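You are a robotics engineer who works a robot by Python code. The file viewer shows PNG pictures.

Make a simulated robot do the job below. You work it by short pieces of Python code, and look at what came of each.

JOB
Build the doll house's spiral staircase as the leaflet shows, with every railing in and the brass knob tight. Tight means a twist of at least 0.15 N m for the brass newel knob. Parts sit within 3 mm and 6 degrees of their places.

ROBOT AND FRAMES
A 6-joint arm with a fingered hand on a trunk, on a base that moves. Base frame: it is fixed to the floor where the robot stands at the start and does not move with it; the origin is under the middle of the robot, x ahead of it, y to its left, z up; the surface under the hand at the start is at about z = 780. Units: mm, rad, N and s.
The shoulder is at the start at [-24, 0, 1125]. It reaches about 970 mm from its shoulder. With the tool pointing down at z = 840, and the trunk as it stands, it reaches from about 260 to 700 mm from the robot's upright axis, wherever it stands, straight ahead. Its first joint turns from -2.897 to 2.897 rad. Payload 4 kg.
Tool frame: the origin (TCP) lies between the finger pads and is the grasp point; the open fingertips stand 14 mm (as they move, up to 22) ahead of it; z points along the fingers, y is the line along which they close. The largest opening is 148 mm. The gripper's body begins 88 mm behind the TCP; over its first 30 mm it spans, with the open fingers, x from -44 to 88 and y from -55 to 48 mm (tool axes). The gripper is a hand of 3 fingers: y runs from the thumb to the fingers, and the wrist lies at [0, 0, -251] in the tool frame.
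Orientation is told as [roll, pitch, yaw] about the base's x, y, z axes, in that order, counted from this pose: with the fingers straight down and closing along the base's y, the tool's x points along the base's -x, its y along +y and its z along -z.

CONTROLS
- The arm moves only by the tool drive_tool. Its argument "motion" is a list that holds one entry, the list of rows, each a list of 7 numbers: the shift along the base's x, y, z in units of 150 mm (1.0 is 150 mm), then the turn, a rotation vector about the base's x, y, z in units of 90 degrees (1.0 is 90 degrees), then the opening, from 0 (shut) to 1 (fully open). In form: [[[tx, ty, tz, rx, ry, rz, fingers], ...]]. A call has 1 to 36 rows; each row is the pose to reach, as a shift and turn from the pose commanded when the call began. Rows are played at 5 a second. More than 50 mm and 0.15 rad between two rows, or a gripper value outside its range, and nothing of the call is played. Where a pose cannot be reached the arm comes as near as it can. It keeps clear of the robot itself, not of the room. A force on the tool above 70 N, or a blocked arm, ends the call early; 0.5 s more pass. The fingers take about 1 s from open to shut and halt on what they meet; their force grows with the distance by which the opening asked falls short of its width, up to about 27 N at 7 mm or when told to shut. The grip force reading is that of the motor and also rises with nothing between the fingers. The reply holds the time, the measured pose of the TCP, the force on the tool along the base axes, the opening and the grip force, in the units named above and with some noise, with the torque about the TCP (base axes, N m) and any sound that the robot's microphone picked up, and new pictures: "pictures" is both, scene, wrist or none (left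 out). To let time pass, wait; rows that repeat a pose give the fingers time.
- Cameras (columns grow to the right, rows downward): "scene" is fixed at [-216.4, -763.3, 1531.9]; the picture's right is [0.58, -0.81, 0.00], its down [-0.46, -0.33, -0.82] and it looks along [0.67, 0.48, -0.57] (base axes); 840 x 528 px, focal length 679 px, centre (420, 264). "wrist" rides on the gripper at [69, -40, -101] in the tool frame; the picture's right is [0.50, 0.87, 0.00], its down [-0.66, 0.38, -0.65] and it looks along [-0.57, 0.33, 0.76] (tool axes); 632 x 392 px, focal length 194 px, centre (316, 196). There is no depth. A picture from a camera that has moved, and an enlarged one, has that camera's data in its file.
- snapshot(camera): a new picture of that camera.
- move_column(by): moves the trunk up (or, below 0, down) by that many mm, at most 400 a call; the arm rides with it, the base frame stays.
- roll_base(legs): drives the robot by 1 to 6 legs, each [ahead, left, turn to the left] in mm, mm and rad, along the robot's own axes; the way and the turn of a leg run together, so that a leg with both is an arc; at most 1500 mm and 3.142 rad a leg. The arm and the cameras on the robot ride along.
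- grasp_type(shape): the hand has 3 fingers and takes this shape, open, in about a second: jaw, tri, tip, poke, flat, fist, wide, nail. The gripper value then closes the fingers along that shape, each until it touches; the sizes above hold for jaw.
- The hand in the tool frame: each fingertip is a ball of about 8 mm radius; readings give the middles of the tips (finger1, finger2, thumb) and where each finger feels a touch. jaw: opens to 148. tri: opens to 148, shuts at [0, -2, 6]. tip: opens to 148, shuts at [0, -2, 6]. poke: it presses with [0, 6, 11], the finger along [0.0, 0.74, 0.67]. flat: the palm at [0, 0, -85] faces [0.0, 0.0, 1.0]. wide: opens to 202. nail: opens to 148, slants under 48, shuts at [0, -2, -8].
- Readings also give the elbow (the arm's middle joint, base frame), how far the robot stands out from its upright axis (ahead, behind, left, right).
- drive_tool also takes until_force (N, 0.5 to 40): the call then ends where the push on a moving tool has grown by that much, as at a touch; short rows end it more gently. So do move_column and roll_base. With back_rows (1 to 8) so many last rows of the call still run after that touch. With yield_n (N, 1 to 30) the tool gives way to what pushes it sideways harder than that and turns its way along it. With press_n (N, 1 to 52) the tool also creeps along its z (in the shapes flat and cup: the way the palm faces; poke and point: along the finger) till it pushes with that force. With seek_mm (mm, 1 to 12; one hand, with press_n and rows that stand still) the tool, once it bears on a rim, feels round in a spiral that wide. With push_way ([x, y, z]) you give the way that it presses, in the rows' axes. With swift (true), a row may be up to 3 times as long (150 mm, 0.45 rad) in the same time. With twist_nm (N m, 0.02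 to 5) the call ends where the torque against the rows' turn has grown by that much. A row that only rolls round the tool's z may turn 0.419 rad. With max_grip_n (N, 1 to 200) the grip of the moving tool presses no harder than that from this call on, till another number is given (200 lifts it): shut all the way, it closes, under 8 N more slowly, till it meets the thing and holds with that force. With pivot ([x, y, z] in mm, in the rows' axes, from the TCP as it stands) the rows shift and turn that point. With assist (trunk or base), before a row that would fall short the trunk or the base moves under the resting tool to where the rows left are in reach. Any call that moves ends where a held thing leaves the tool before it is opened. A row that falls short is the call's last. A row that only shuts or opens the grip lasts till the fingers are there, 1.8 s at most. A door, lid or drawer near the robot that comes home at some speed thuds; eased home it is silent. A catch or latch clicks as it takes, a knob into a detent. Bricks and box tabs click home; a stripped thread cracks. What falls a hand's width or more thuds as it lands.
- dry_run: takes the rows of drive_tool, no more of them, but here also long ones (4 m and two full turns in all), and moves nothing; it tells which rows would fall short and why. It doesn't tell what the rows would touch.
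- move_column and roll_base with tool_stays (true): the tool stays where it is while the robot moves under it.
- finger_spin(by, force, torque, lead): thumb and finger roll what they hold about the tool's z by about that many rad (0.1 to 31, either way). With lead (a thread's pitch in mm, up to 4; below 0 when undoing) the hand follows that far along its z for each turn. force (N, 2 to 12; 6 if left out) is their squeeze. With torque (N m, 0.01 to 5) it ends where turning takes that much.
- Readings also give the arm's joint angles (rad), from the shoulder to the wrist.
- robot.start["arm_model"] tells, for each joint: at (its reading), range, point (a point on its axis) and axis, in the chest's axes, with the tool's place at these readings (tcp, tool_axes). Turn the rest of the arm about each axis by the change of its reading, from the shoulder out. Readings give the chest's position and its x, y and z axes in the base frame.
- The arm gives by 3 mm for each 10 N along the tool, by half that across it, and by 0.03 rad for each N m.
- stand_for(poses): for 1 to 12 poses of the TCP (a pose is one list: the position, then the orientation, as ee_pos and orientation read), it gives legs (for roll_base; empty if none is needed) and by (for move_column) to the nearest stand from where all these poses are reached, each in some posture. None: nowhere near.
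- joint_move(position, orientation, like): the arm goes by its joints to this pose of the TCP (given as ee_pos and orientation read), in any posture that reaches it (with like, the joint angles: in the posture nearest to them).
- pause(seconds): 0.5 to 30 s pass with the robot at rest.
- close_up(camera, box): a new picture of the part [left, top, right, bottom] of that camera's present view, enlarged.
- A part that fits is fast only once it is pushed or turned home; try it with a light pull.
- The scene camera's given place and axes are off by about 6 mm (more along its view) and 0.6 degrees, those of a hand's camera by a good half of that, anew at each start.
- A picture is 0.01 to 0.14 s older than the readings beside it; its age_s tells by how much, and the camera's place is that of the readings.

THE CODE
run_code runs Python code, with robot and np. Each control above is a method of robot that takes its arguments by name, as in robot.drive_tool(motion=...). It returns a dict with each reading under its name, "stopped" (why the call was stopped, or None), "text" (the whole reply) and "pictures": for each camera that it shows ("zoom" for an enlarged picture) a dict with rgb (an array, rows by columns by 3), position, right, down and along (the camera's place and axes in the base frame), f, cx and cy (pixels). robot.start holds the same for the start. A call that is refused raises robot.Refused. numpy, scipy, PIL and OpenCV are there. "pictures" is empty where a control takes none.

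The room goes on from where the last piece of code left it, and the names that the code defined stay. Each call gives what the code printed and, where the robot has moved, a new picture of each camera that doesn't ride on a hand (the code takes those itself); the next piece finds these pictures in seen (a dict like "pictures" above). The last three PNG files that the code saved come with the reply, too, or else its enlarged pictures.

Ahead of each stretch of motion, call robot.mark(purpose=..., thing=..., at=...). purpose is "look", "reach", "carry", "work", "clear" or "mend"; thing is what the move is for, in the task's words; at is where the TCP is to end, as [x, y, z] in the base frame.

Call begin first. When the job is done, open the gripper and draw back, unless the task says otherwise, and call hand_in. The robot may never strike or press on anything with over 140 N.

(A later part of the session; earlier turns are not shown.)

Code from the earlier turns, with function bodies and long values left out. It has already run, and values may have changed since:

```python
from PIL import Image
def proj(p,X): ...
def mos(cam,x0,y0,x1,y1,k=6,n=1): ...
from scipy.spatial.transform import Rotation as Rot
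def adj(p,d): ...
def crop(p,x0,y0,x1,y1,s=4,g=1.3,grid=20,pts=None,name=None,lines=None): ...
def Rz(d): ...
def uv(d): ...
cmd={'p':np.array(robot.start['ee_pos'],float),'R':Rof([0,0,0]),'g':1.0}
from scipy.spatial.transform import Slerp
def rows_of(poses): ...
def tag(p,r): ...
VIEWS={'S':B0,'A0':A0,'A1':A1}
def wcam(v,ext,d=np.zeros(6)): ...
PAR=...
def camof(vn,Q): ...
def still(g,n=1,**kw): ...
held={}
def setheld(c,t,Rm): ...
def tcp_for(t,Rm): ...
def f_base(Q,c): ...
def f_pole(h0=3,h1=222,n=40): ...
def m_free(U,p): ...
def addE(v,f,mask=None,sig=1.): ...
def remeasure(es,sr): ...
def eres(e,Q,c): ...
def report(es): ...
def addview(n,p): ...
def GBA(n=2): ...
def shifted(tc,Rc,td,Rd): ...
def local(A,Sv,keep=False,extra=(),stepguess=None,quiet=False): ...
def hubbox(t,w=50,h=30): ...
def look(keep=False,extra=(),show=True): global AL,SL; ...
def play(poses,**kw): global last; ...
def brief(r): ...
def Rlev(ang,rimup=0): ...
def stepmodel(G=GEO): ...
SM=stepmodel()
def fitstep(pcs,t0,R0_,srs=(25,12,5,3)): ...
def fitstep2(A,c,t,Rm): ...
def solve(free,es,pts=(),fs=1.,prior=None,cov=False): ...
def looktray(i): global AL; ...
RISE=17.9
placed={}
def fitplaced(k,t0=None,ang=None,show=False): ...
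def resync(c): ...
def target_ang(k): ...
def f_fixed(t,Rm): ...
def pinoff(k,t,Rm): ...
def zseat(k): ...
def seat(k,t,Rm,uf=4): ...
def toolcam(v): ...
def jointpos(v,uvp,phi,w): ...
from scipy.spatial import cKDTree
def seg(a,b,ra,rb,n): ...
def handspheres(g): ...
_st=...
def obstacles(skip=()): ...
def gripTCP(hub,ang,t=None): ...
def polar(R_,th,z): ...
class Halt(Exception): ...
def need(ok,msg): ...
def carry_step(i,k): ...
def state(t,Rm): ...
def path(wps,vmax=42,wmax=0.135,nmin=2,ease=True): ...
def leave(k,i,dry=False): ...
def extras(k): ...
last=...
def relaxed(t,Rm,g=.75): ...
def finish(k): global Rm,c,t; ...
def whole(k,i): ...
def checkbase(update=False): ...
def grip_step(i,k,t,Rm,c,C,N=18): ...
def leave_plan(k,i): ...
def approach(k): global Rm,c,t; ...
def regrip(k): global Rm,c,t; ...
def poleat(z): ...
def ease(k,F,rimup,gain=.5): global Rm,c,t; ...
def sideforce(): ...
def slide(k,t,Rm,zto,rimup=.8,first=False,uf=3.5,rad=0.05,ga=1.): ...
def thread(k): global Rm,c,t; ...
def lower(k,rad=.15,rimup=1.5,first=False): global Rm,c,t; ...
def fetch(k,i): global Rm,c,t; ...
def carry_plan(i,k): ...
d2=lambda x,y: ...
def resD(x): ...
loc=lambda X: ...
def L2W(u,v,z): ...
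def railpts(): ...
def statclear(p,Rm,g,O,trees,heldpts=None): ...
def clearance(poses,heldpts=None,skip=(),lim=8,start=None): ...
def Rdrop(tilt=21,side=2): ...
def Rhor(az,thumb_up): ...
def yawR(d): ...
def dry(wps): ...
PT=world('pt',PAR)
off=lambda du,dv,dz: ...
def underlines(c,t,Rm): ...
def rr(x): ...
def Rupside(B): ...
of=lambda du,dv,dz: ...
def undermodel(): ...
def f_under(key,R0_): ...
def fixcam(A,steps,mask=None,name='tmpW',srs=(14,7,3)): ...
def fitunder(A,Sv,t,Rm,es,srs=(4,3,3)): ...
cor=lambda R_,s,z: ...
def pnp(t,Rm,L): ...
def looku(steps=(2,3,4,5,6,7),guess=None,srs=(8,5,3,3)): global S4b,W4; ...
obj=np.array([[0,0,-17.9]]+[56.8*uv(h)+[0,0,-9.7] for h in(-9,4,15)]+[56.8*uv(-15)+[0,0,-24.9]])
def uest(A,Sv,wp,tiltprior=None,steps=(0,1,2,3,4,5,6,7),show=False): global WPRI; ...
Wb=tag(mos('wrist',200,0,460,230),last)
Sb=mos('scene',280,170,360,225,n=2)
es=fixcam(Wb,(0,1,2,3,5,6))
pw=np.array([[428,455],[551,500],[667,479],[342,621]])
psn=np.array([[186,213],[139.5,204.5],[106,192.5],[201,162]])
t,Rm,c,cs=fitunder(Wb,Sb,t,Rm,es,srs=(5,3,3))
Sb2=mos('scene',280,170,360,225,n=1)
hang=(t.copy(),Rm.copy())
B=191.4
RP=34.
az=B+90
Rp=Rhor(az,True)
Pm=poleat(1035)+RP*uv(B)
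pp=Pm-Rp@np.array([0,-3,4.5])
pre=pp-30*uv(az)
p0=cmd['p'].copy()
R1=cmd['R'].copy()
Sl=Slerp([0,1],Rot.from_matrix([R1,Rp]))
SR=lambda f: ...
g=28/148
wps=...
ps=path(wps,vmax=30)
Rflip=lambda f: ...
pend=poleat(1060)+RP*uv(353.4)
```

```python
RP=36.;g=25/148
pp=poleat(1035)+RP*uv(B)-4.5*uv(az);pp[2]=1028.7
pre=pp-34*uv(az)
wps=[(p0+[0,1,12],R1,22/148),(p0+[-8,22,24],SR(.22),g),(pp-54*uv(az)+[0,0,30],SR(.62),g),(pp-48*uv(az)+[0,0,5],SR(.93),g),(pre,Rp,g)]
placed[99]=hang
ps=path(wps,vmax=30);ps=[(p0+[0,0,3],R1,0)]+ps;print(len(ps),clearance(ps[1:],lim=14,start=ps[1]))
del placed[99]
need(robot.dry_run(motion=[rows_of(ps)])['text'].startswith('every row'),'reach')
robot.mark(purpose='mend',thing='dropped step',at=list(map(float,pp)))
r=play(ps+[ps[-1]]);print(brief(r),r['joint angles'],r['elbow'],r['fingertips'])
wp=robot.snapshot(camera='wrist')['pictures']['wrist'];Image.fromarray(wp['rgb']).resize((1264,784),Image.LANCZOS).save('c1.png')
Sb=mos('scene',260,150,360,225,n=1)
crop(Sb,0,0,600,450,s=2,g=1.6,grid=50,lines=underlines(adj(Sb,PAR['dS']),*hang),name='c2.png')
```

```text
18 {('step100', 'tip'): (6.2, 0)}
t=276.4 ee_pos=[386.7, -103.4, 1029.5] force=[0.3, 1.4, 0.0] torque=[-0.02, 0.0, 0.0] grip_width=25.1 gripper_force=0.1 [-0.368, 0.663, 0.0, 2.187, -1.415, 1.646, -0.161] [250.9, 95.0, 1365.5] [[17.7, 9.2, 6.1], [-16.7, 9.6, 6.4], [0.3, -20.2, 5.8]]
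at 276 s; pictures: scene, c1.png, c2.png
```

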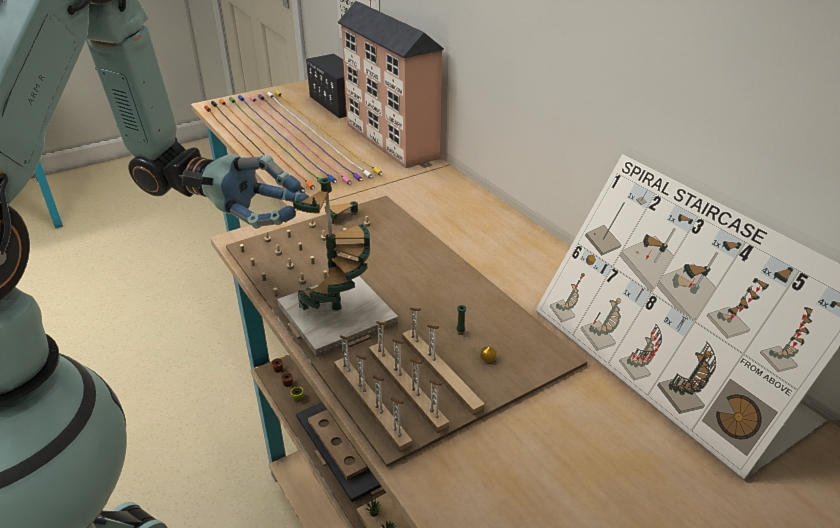

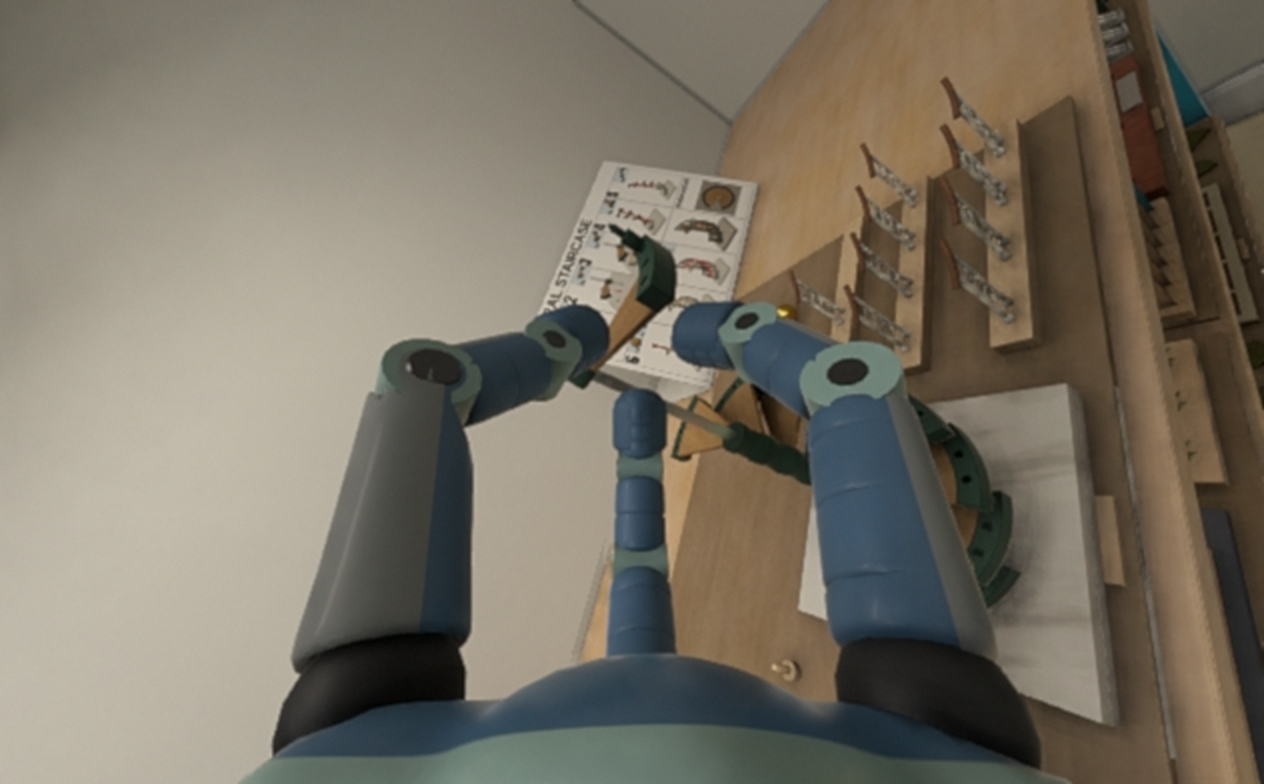

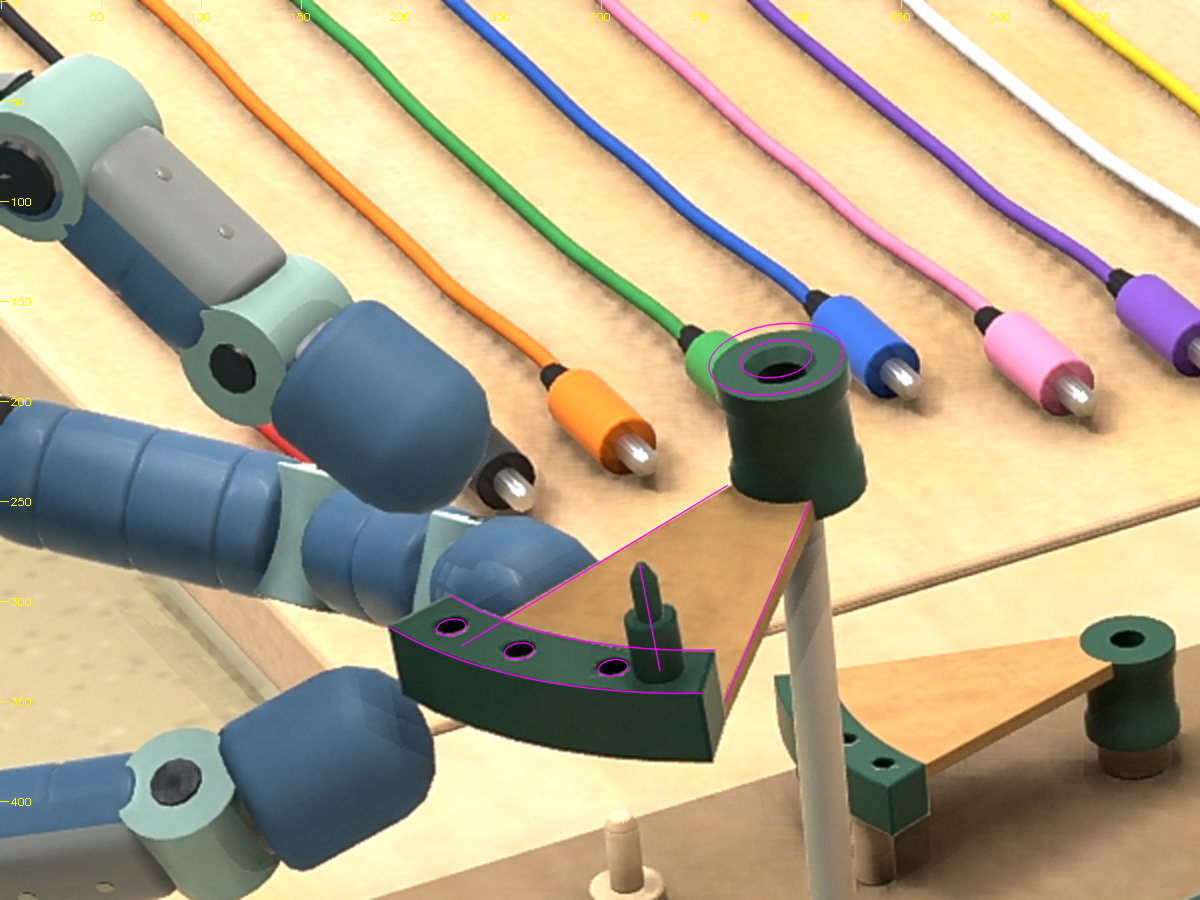

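```python
Wb=tag(mos('wrist',270,100,560,370),last)
addview('tmpW',Wb);t,Rm=hang
PAR['tmpH']=np.r_[t,0,0,0];fu=f_under('tmpH',Rm);addview('tmpS',Sb)
es=[dict(v='tmpW',f=f,mask=None,sig=1.) for f in(f_base,f_pole(150,222,20),fu,f_fixed(*placed[7]),f_fixed(*placed[6]),f_fixed(*placed[2]),f_fixed(*placed[1]))]+[dict(v='tmpS',f=fu,mask=None,sig=1.)]
WPRI=[1,1,1,.004,.004,.004]
for sr in(16,10,6,4,3): remeasure(es,sr);sd=solve(['dtmpW','tmpH'],es,fs=max(1,sr/4))
report(es);x=PAR.pop('tmpH');t,Rm=x[:3],Rot.from_rotvec(x[3:]).as_matrix()@Rm;c=camof('tmpW',PAR);print(PAR['dtmpW'],sd);del VIEWS['tmpS'],VIEWS['tmpW'],PAR['dtmpW']
print('step',t,np.degrees(-Rm[:2,2]),np.degrees(np.arctan2(Rm[1,0],Rm[0,0]))%360,'tcp',c['tp'],'cmd',cmd['p'],np.degrees(Rot.from_matrix(c['tR']@Rp.T).as_rotvec()))
pts=np.vstack([proj(c,SM[0]@placed[j][1].T+placed[j][0]) for j in (1,2,6,7)])
crop(Wb,0,0,900,900,s=1,g=1.6,grid=100,lines=underlines(c,t,Rm)+[proj(c,np.array([poleat(z) for z in(810,PT)]))],pts=pts,name='c1.png')
```

```text
tmpW f_base 41/52 rms 0.79;  tmpW f_pole 29/29 rms 0.36;  tmpW f_under 67/89 rms 0.70;  tmpW f_fixed 90/125 rms 0.75;  tmpW f_fixed 40/53 rms 0.65;  tmpW f_fixed 38/50 rms 0.77;  tmpW f_fixed 27/39 rms 0.64;  tmpS f_under 113/147 rms 0.80;
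[-0.06136867 -0.42775184 -0.35355215 -0.00046928  0.00206191 -0.01018045] {'dtmpW': array([0.07117033, 0.08100301, 0.04332128, 0.00044955, 0.00033541, 0.00073944]), 'tmpH': array([0.05741446, 0.09821152, 0.06946786, 0.00222665, 0.00128579, 0.00206752])}
step [ 428.26811445 -133.80900332 1034.19849269] [-4.64480273  1.22811453] 190.40258941527446 tcp [ 386.63863133 -103.82775184 1029.14644785] cmd [ 385.06850267 -102.77272444 1028.7       ] [-0.20618739  0.37469306 -0.40910673]
at 276 s; pictures: c1.png
```

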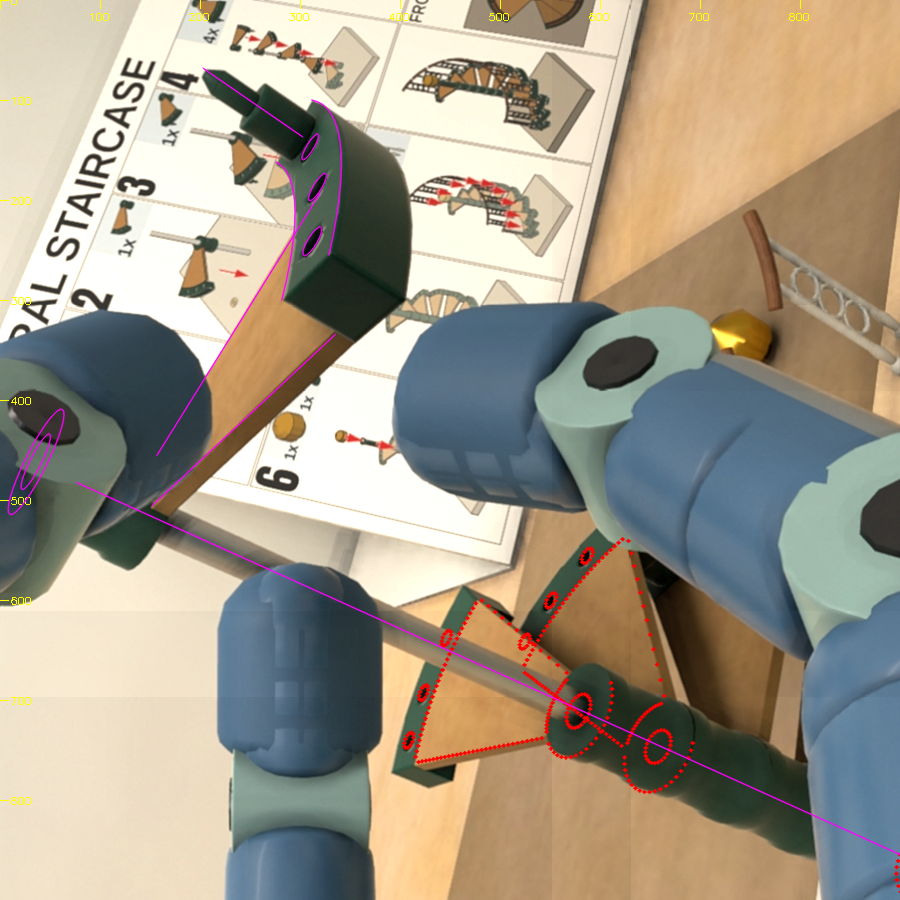

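```python
resync(c);hang=(t.copy(),Rm.copy())
B=190.9;az=B+90;Rp=Rhor(az,True)
pp=poleat(1035)+36*uv(B)-4.5*uv(az);pp[2]=1028.2
p0=cmd['p'].copy()
ps=[(p0+(pp-p0)*f,Rp,25/148) for f in(.1,.3,.55,.78,.93,1,1)]
for q in ps[1:]: q[0][2]=pp[2]
r=play(ps);print(brief(r),r.get('touch'))
Sb=mos('scene',270,155,360,225,n=1)
crop(Sb,0,0,540,420,s=2,g=1.6,grid=50,lines=underlines(adj(Sb,PAR['dS']),*hang),name='c1.png')
if not r.get('touch') or all(x is None or x=='-' for x in r['touch']):
    r=still(0,1,max_grip_n=10);print(brief(r),r['fingertips'],r.get('touch'))
Wb=tag(mos('wrist',270,100,560,370),last);Sb=mos('scene',270,155,360,225,n=1)
crop(Sb,0,0,540,420,s=2,g=1.6,grid=50,lines=underlines(adj(Sb,PAR['dS']),*hang),name='c2.png');crop(Wb,0,0,900,900,s=1,g=1.6,grid=100,name='c3.png')
```

```text
t=277.9 ee_pos=[389.2, -135.2, 1027.0] force=[-0.5, 0.8, -0.2] torque=[0.06, -0.04, 0.0] grip_width=25.1 gripper_force=0.1 None
t=279.5 ee_pos=[389.2, -134.9, 1027.3] force=[-0.1, 0.2, 1.3] mean force=[0.16, -0.24, 0.69] torque=[-0.02, 0.02, 0.02] grip_width=1.6 gripper_force=10.2 [[5.9, 4.4, 6.3], [-5.0, 3.0, 5.9], [0.3, -10.8, 5.6]] [None, None, [-0.3, -6.2, 5.7]]
at 280 s; pictures: scene, c1.png, c2.png, c3.png
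```

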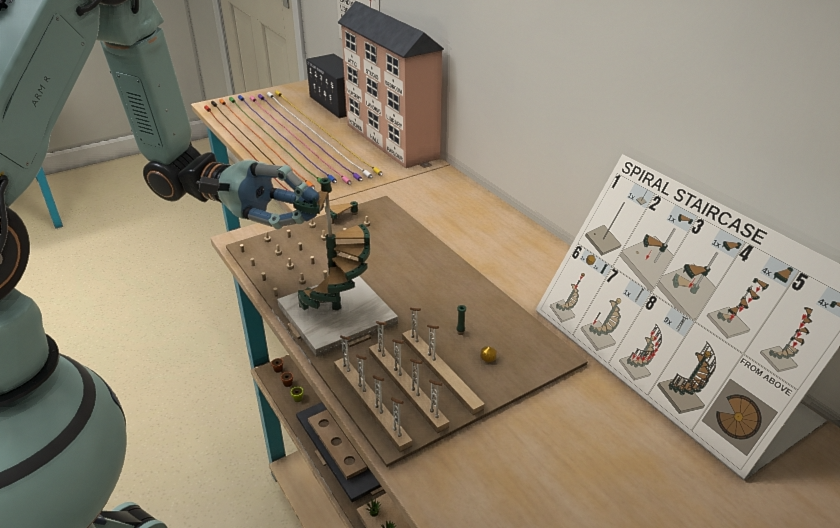

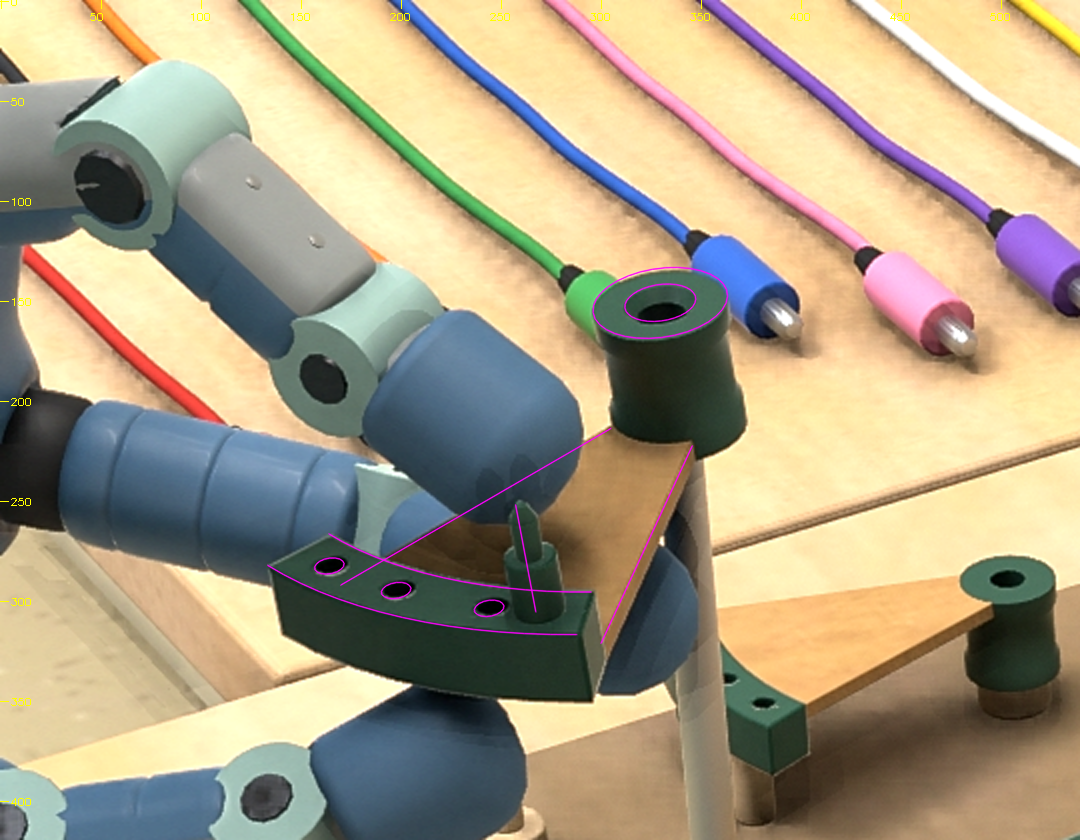

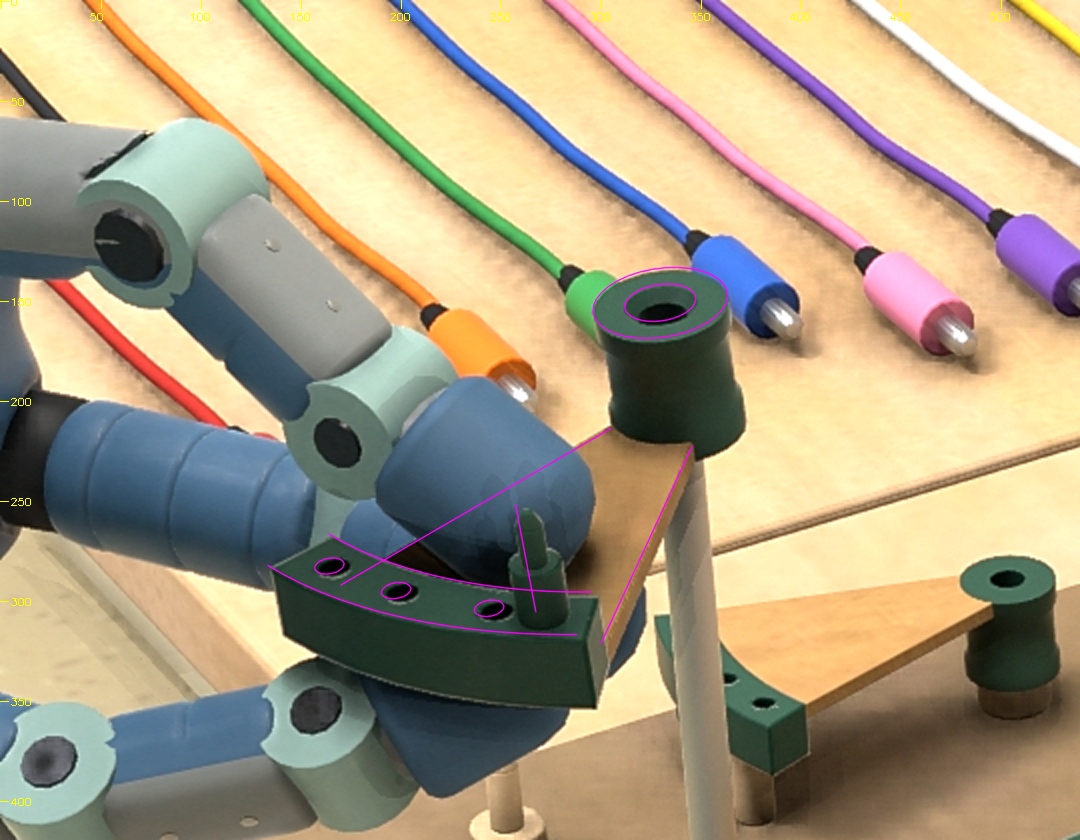

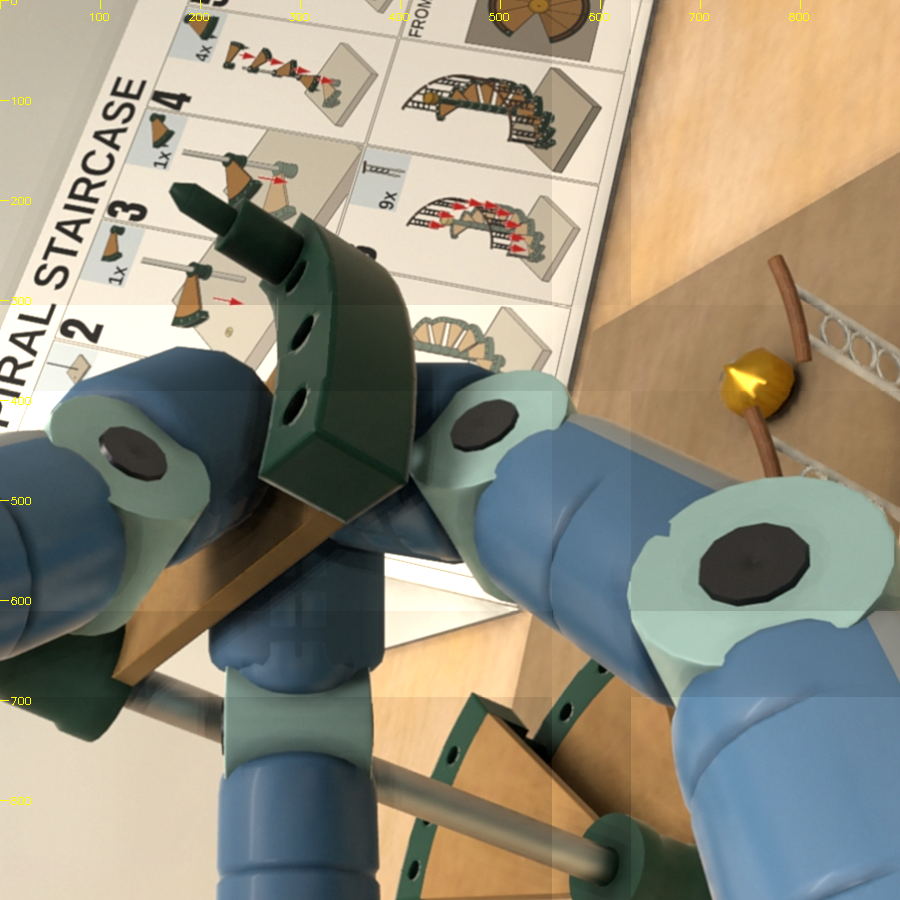

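```python
p0=cmd['p'].copy();R1=cmd['R'].copy()
r=play([(p0+[0,0,z],R1,0) for z in(1,2.3,3.6,4.5,4.5,4.5)]);print(brief(r),r['fingertips'],r.get('touch'))
Wb=tag(mos('wrist',250,100,560,370),last);Sb=mos('scene',270,155,360,225,n=1)
crop(Sb,0,0,540,420,s=2,g=1.6,grid=50,lines=underlines(adj(Sb,PAR['dS']),*hang),name='c2.png');crop(Wb,0,0,900,900,s=1,g=1.6,grid=100,name='c3.png')
```

```text
t=280.8 ee_pos=[388.7, -135.3, 1032.8] force=[0.4, -0.6, 0.1] mean force=[-0.07, -0.42, 0.2] torque=[-0.03, -0.02, -0.01] grip_width=1.2 gripper_force=10.0 [[5.9, 4.4, 6.3], [-5.0, 3.0, 5.9], [0.3, -10.8, 5.6]] [None, None, [-0.3, -5.2, 5.3]]
at 281 s; pictures: scene, c2.png, c3.png
```

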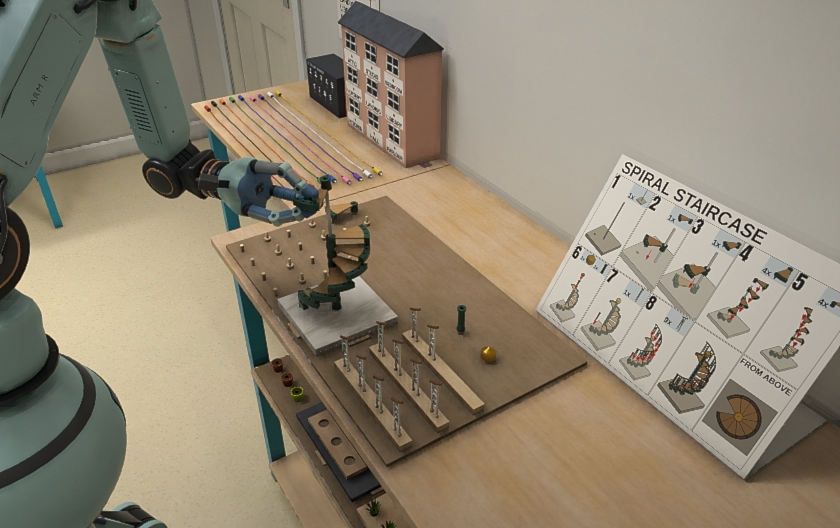

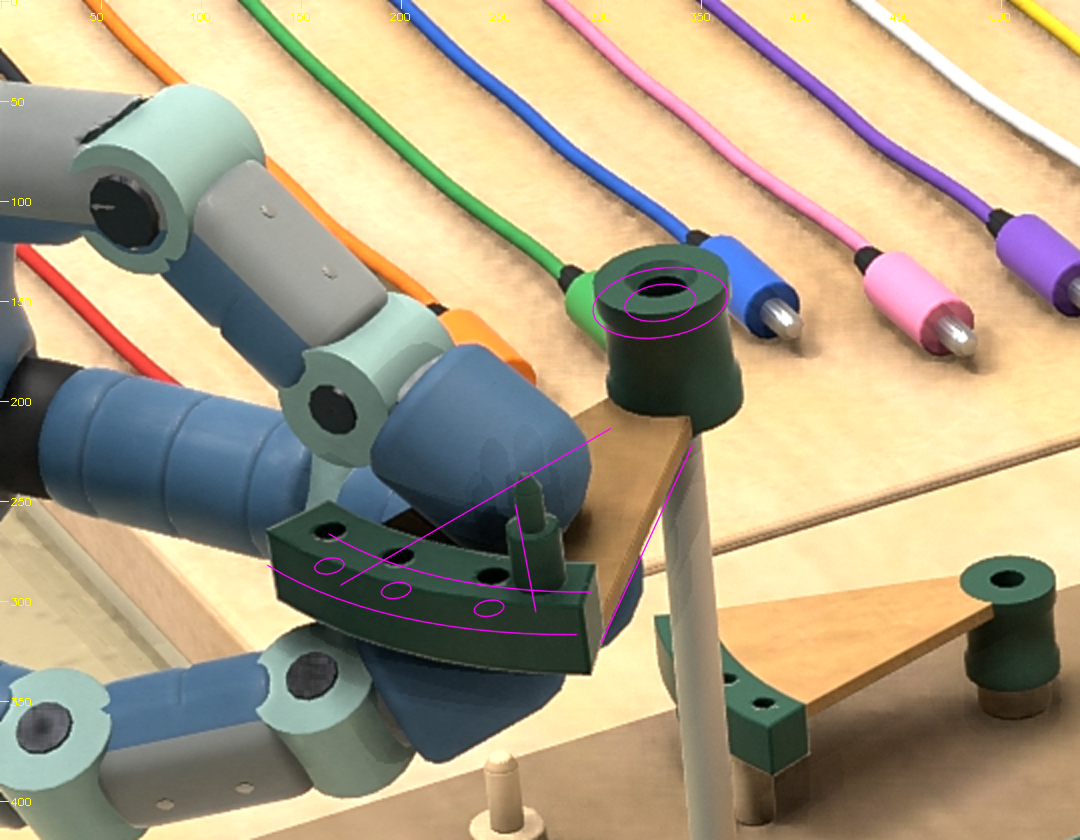

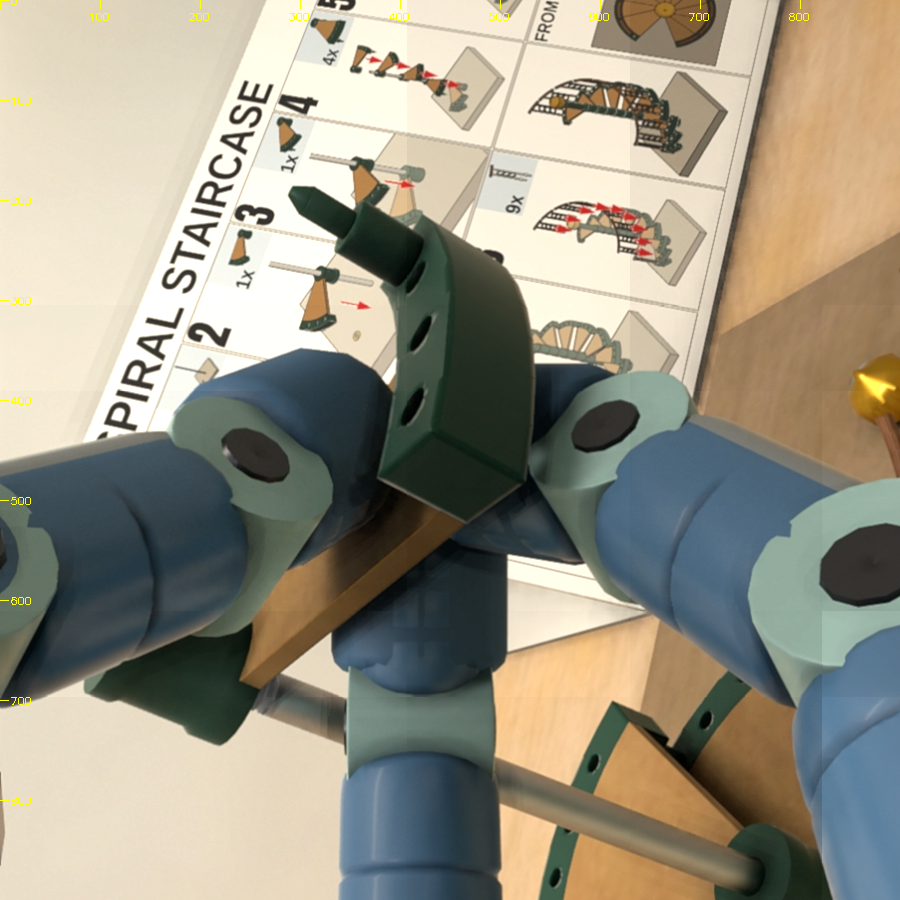

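```python
def hfit(A,Sv,t,Rm,fm,fixed=(7,6,2,1),srs=(16,10,6,4,3),pole=(150,222,20),fmS=None,wp=[1,1,1,.004,.004,.004]):
    global WPRI
    WPRI=wp
    addview('tmpW',A);PAR['tmpH']=np.r_[t,0,0,0];fu=fm('tmpH',Rm);addview('tmpS',Sv)
    mk=lambda v,f:dict(v=v,f=f,mask=None,sig=1.)
    es=[mk('tmpW',f) for f in[f_base,f_pole(*pole)]+[f_fixed(*placed[j]) for j in fixed]]+[mk('tmpW',fu),mk('tmpS',(fmS or fm)('tmpH',Rm))]
    for sr in srs: remeasure(es,sr);sd=solve(['dtmpW','tmpH'],es,fs=max(1,sr/4))
    report(es);x=PAR.pop('tmpH');t,Rm=x[:3],Rot.from_rotvec(x[3:]).as_matrix()@Rm;c=camof('tmpW',PAR);cs=camof('tmpS',PAR);print('  dW',PAR['dtmpW'].round(4));del VIEWS['tmpS'],VIEWS['tmpW'],PAR['dtmpW']
    WPRI=[.6,.6,.6,.0015,.0015,.0015];return t,Rm,c,cs
t,Rm,c,cs=hfit(Wb,Sb,hang[0]+[0,0,4],hang[1],f_under)
setheld(c,t,Rm);held['g']=0
print('step',t,np.degrees(-Rm[:2,2]),np.degrees(np.arctan2(Rm[1,0],Rm[0,0]))%360,'tcp',c['tp'],'cmd',cmd['p']);print(held)
crop(Sb,0,0,540,420,s=2,g=1.6,grid=50,lines=underlines(cs,t,Rm),name='c2.png');crop(Wb,0,0,900,900,s=1,g=1.6,grid=100,lines=underlines(c,t,Rm),name='c3.png')
```

```text
tmpW f_base 15/15 rms 0.54;  tmpW f_pole 30/30 rms 0.37;  tmpW f_fixed 73/100 rms 0.86;  tmpW f_fixed 26/34 rms 0.64;  tmpW f_fixed 43/58 rms 0.89;  tmpW f_fixed 29/34 rms 0.64;  tmpW f_under 67/77 rms 0.60;  tmpS f_under 119/130 rms 0.69;
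  dW [ 1.4807 -0.2213  0.2923 -0.0011  0.0033 -0.0046]
step [ 428.16376137 -133.15962276 1037.18292623] [-2.69288212 -0.47495601] 191.4223347329705 tcp [ 390.18070849 -135.52127702 1033.09234108] cmd [ 391.76662941 -135.78612215 1032.7       ]
{'t': array([-37.7150426 ,  -4.04313609,   5.12359404]), 'R': array([[ 0.9989335 ,  0.00190976, -0.04613257],
       [ 0.04612558,  0.00355799,  0.99892931],
       [ 0.00207185, -0.99999185,  0.0034661 ]]), 'g': 0}
at 281 s; pictures: c2.png, c3.png
```

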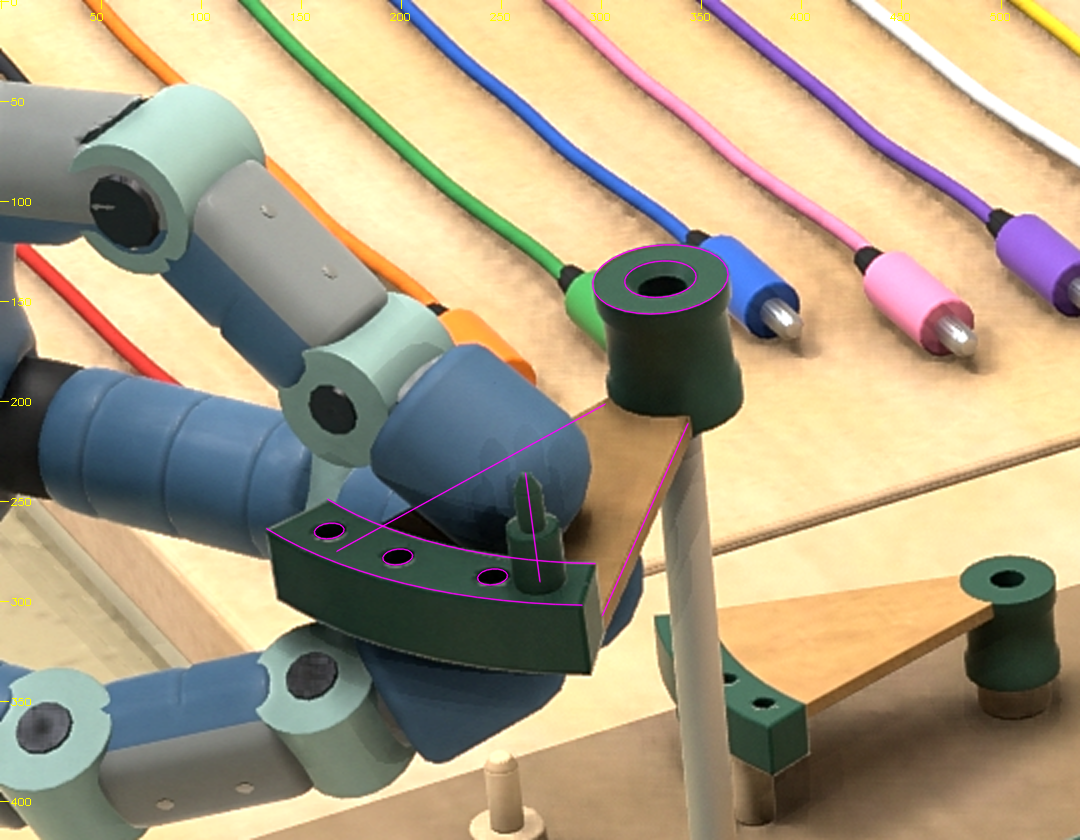

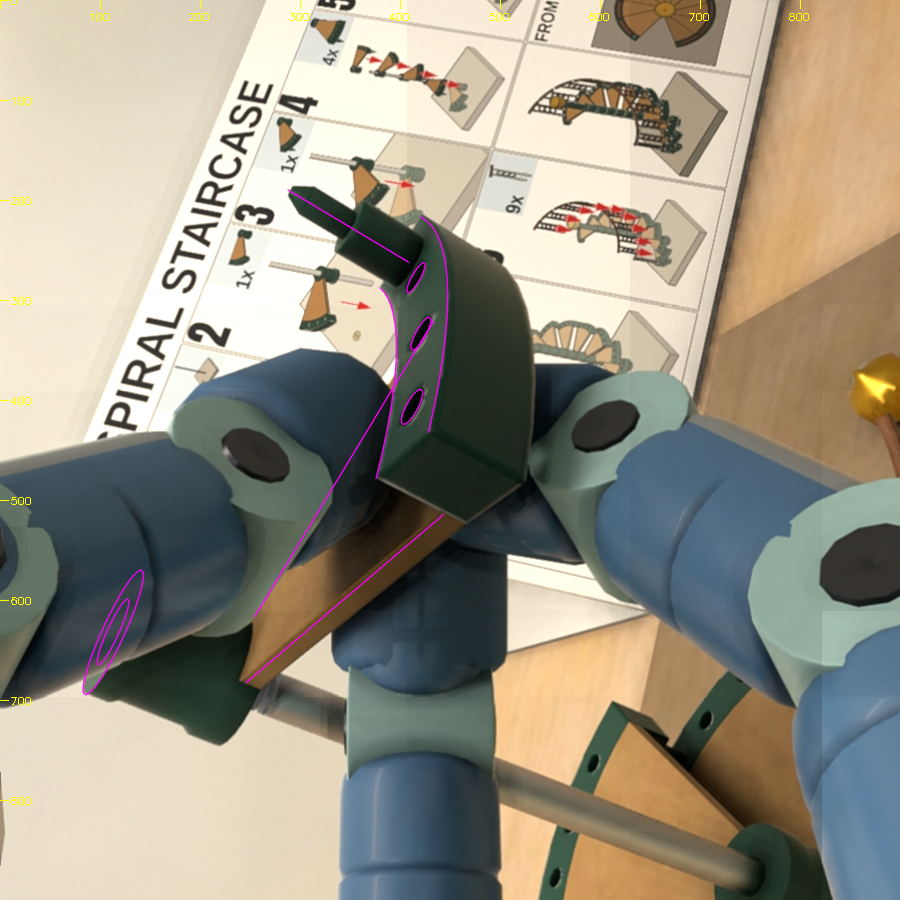

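```python
resync(c);A=target_ang(8);print(A)
p0=cmd['p'].copy();R1=cmd['R'].copy()
pe,Re=tcp_for(poleat(PT+RISE+5),Rlev(A,.5));print(pe,Re.round(3))
ax=R1[:,2];Rhalf=Rot.from_rotvec(ax*np.pi).as_matrix()@R1;rest=Rot.from_matrix(Re@Rhalf.T).as_rotvec();print(np.degrees(rest))
Rf=lambda f:Rot.from_rotvec(rest*f).as_matrix()@Rot.from_rotvec(ax*np.pi*f).as_matrix()@R1
mid=poleat(1088)-8*ax
lift=[(p0+[0,0,z],R1,0) for z in(1.5,4,7,11,16)]
sv=dict(cmd);cmd.update(p=lift[-1][0].copy())
wps=[(p0+[0,0,34],Rf(.08),0),(p0*.62+mid*.38+[0,0,28],Rf(.3),0),(mid,Rf(.52),0),(pe*.7+mid*.3+[0,0,12],Rf(.78),0),(pe+[0,0,8],Rf(.96),0),(pe,Re,0)]
ps=path(wps,vmax=30,wmax=.14);print(len(ps),clearance(ps,_st,lim=14));cmd.update(sv)
ps=lift+ps+[ps[-1]];print(len(ps),robot.dry_run(motion=[rows_of(ps[:36])])['text'][:80])
```

```text
353.6526458892658
[ 466.24015083 -133.1273619  1070.89499542] [[ 0.993  0.038 -0.109]
 [-0.109 -0.001 -0.994]
 [-0.037  0.999  0.003]]
[ -0.43634313   2.2263925  -17.53933871]
26 {('pole', 'tip'): (11.2, 0), ('pole', 'held'): (6.8, 25)}
32 every row is in reach
fingertips at the last pose, as now bent (base frame): [[4
at 281 s; pictures: scene
```

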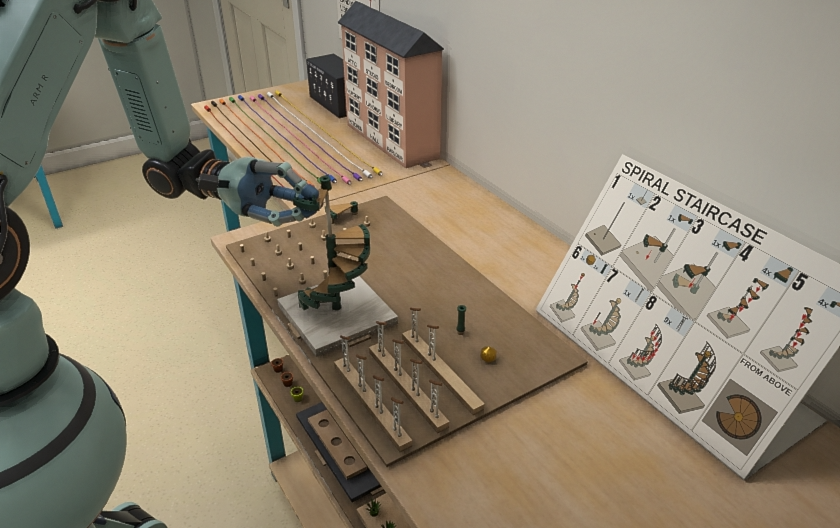

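```python
robot.mark(purpose='mend',thing='dropped step',at=list(map(float,pe)))
r=play(lift);print(brief(r),r['fingertips'],r.get('touch'))
Wb2=tag(mos('wrist',250,100,400,240),last)
c=wcam(Wb2,PAR['ext']);crop(Wb2,0,0,900,840,s=1,g=1.6,grid=100,lines=underlines(c,c['tp']+c['tR']@held['t'],c['tR']@held['R']),name='c3.png')
```

```text
t=282.1 ee_pos=[389.1, -135.4, 1049.5] force=[0.2, 0.3, -0.3] torque=[-0.01, 0.02, -0.01] grip_width=1.3 gripper_force=9.8 [[4.1, 2.5, 3.8], [-4.0, 1.2, 5.2], [0.1, -5.5, 4.5]] [None, None, [-0.1, -4.4, 3.7]]
at 282 s; pictures: scene, c3.png
```

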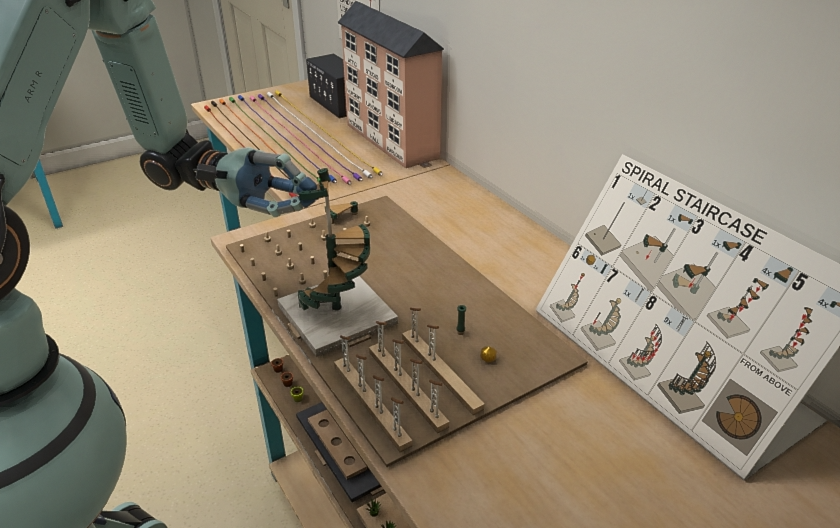

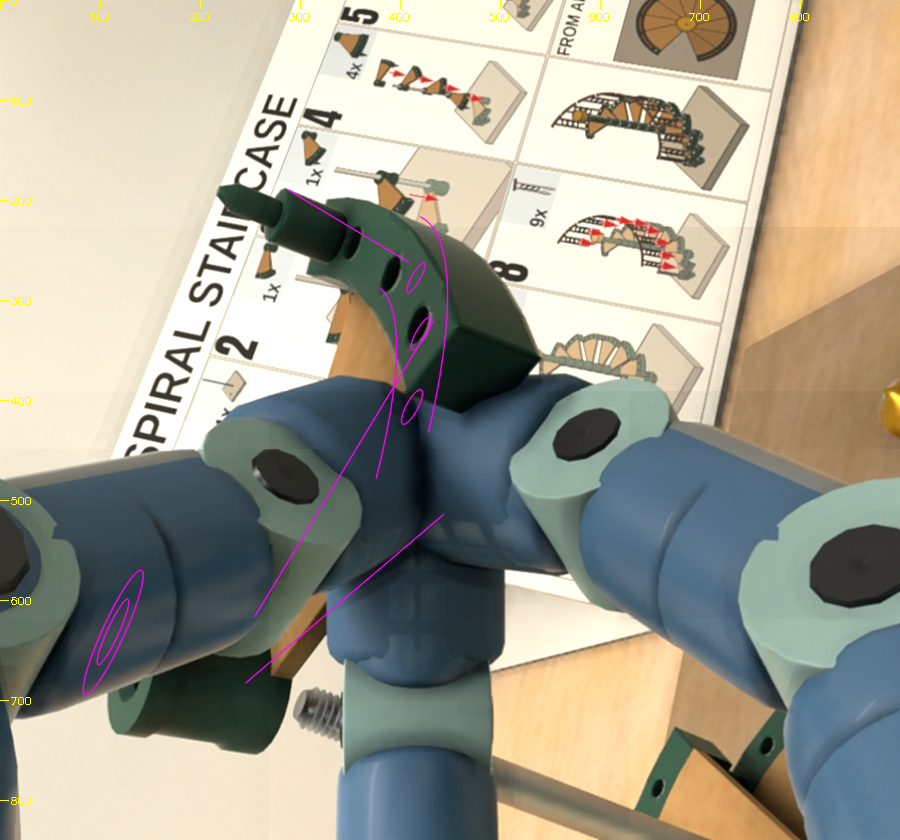

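```python
print(last['text'])
Wb=tag(mos('wrist',250,100,560,370),last);Sb=mos('scene',270,150,360,215,n=1)
crop(Sb,0,0,540,390,s=2,g=1.6,grid=50,name='c2.png');crop(Wb,100,150,700,800,s=2,g=2,grid=50,name='c3.png')
```

```text
t: 282.1
ee_pos: [389.1, -135.4, 1049.5]
orientation: [-1.568, -0.005, 0.202]
force: [0.2, 0.3, -0.3]
torque: [-0.01, 0.02, -0.01]
grip_width: 1.3
gripper_force: 9.8
shape: jaw
fingertips: [[4.1, 2.5, 3.8], [-4.0, 1.2, 5.2], [0.1, -5.5, 4.5]]
touch: [-, -, [-0.1, -4.4, 3.7]]
joint angles: [-0.291, 0.595, 0.0, 2.225, -1.491, 1.621, -0.187]
elbow: [242.2, 71.5, 1382.8]
joints allow a turn about the tool's z of: [3.142, -2.793]
trunk travel left (down, up): [-275.0, 42.0]
robot x, y, heading: [-1.5, 1.8, -0.0]
stands out: [428.0, 278.0, 354.0, 260.0]
chest position: [-54.1, -0.2, 1128.8]
chest axes: [[0.9912, 0.0, -0.1321], [0.0, 1.0, 0.0], [0.1321, 0.0, 0.9912]]
at 282 s; pictures: c2.png, c3.png
```

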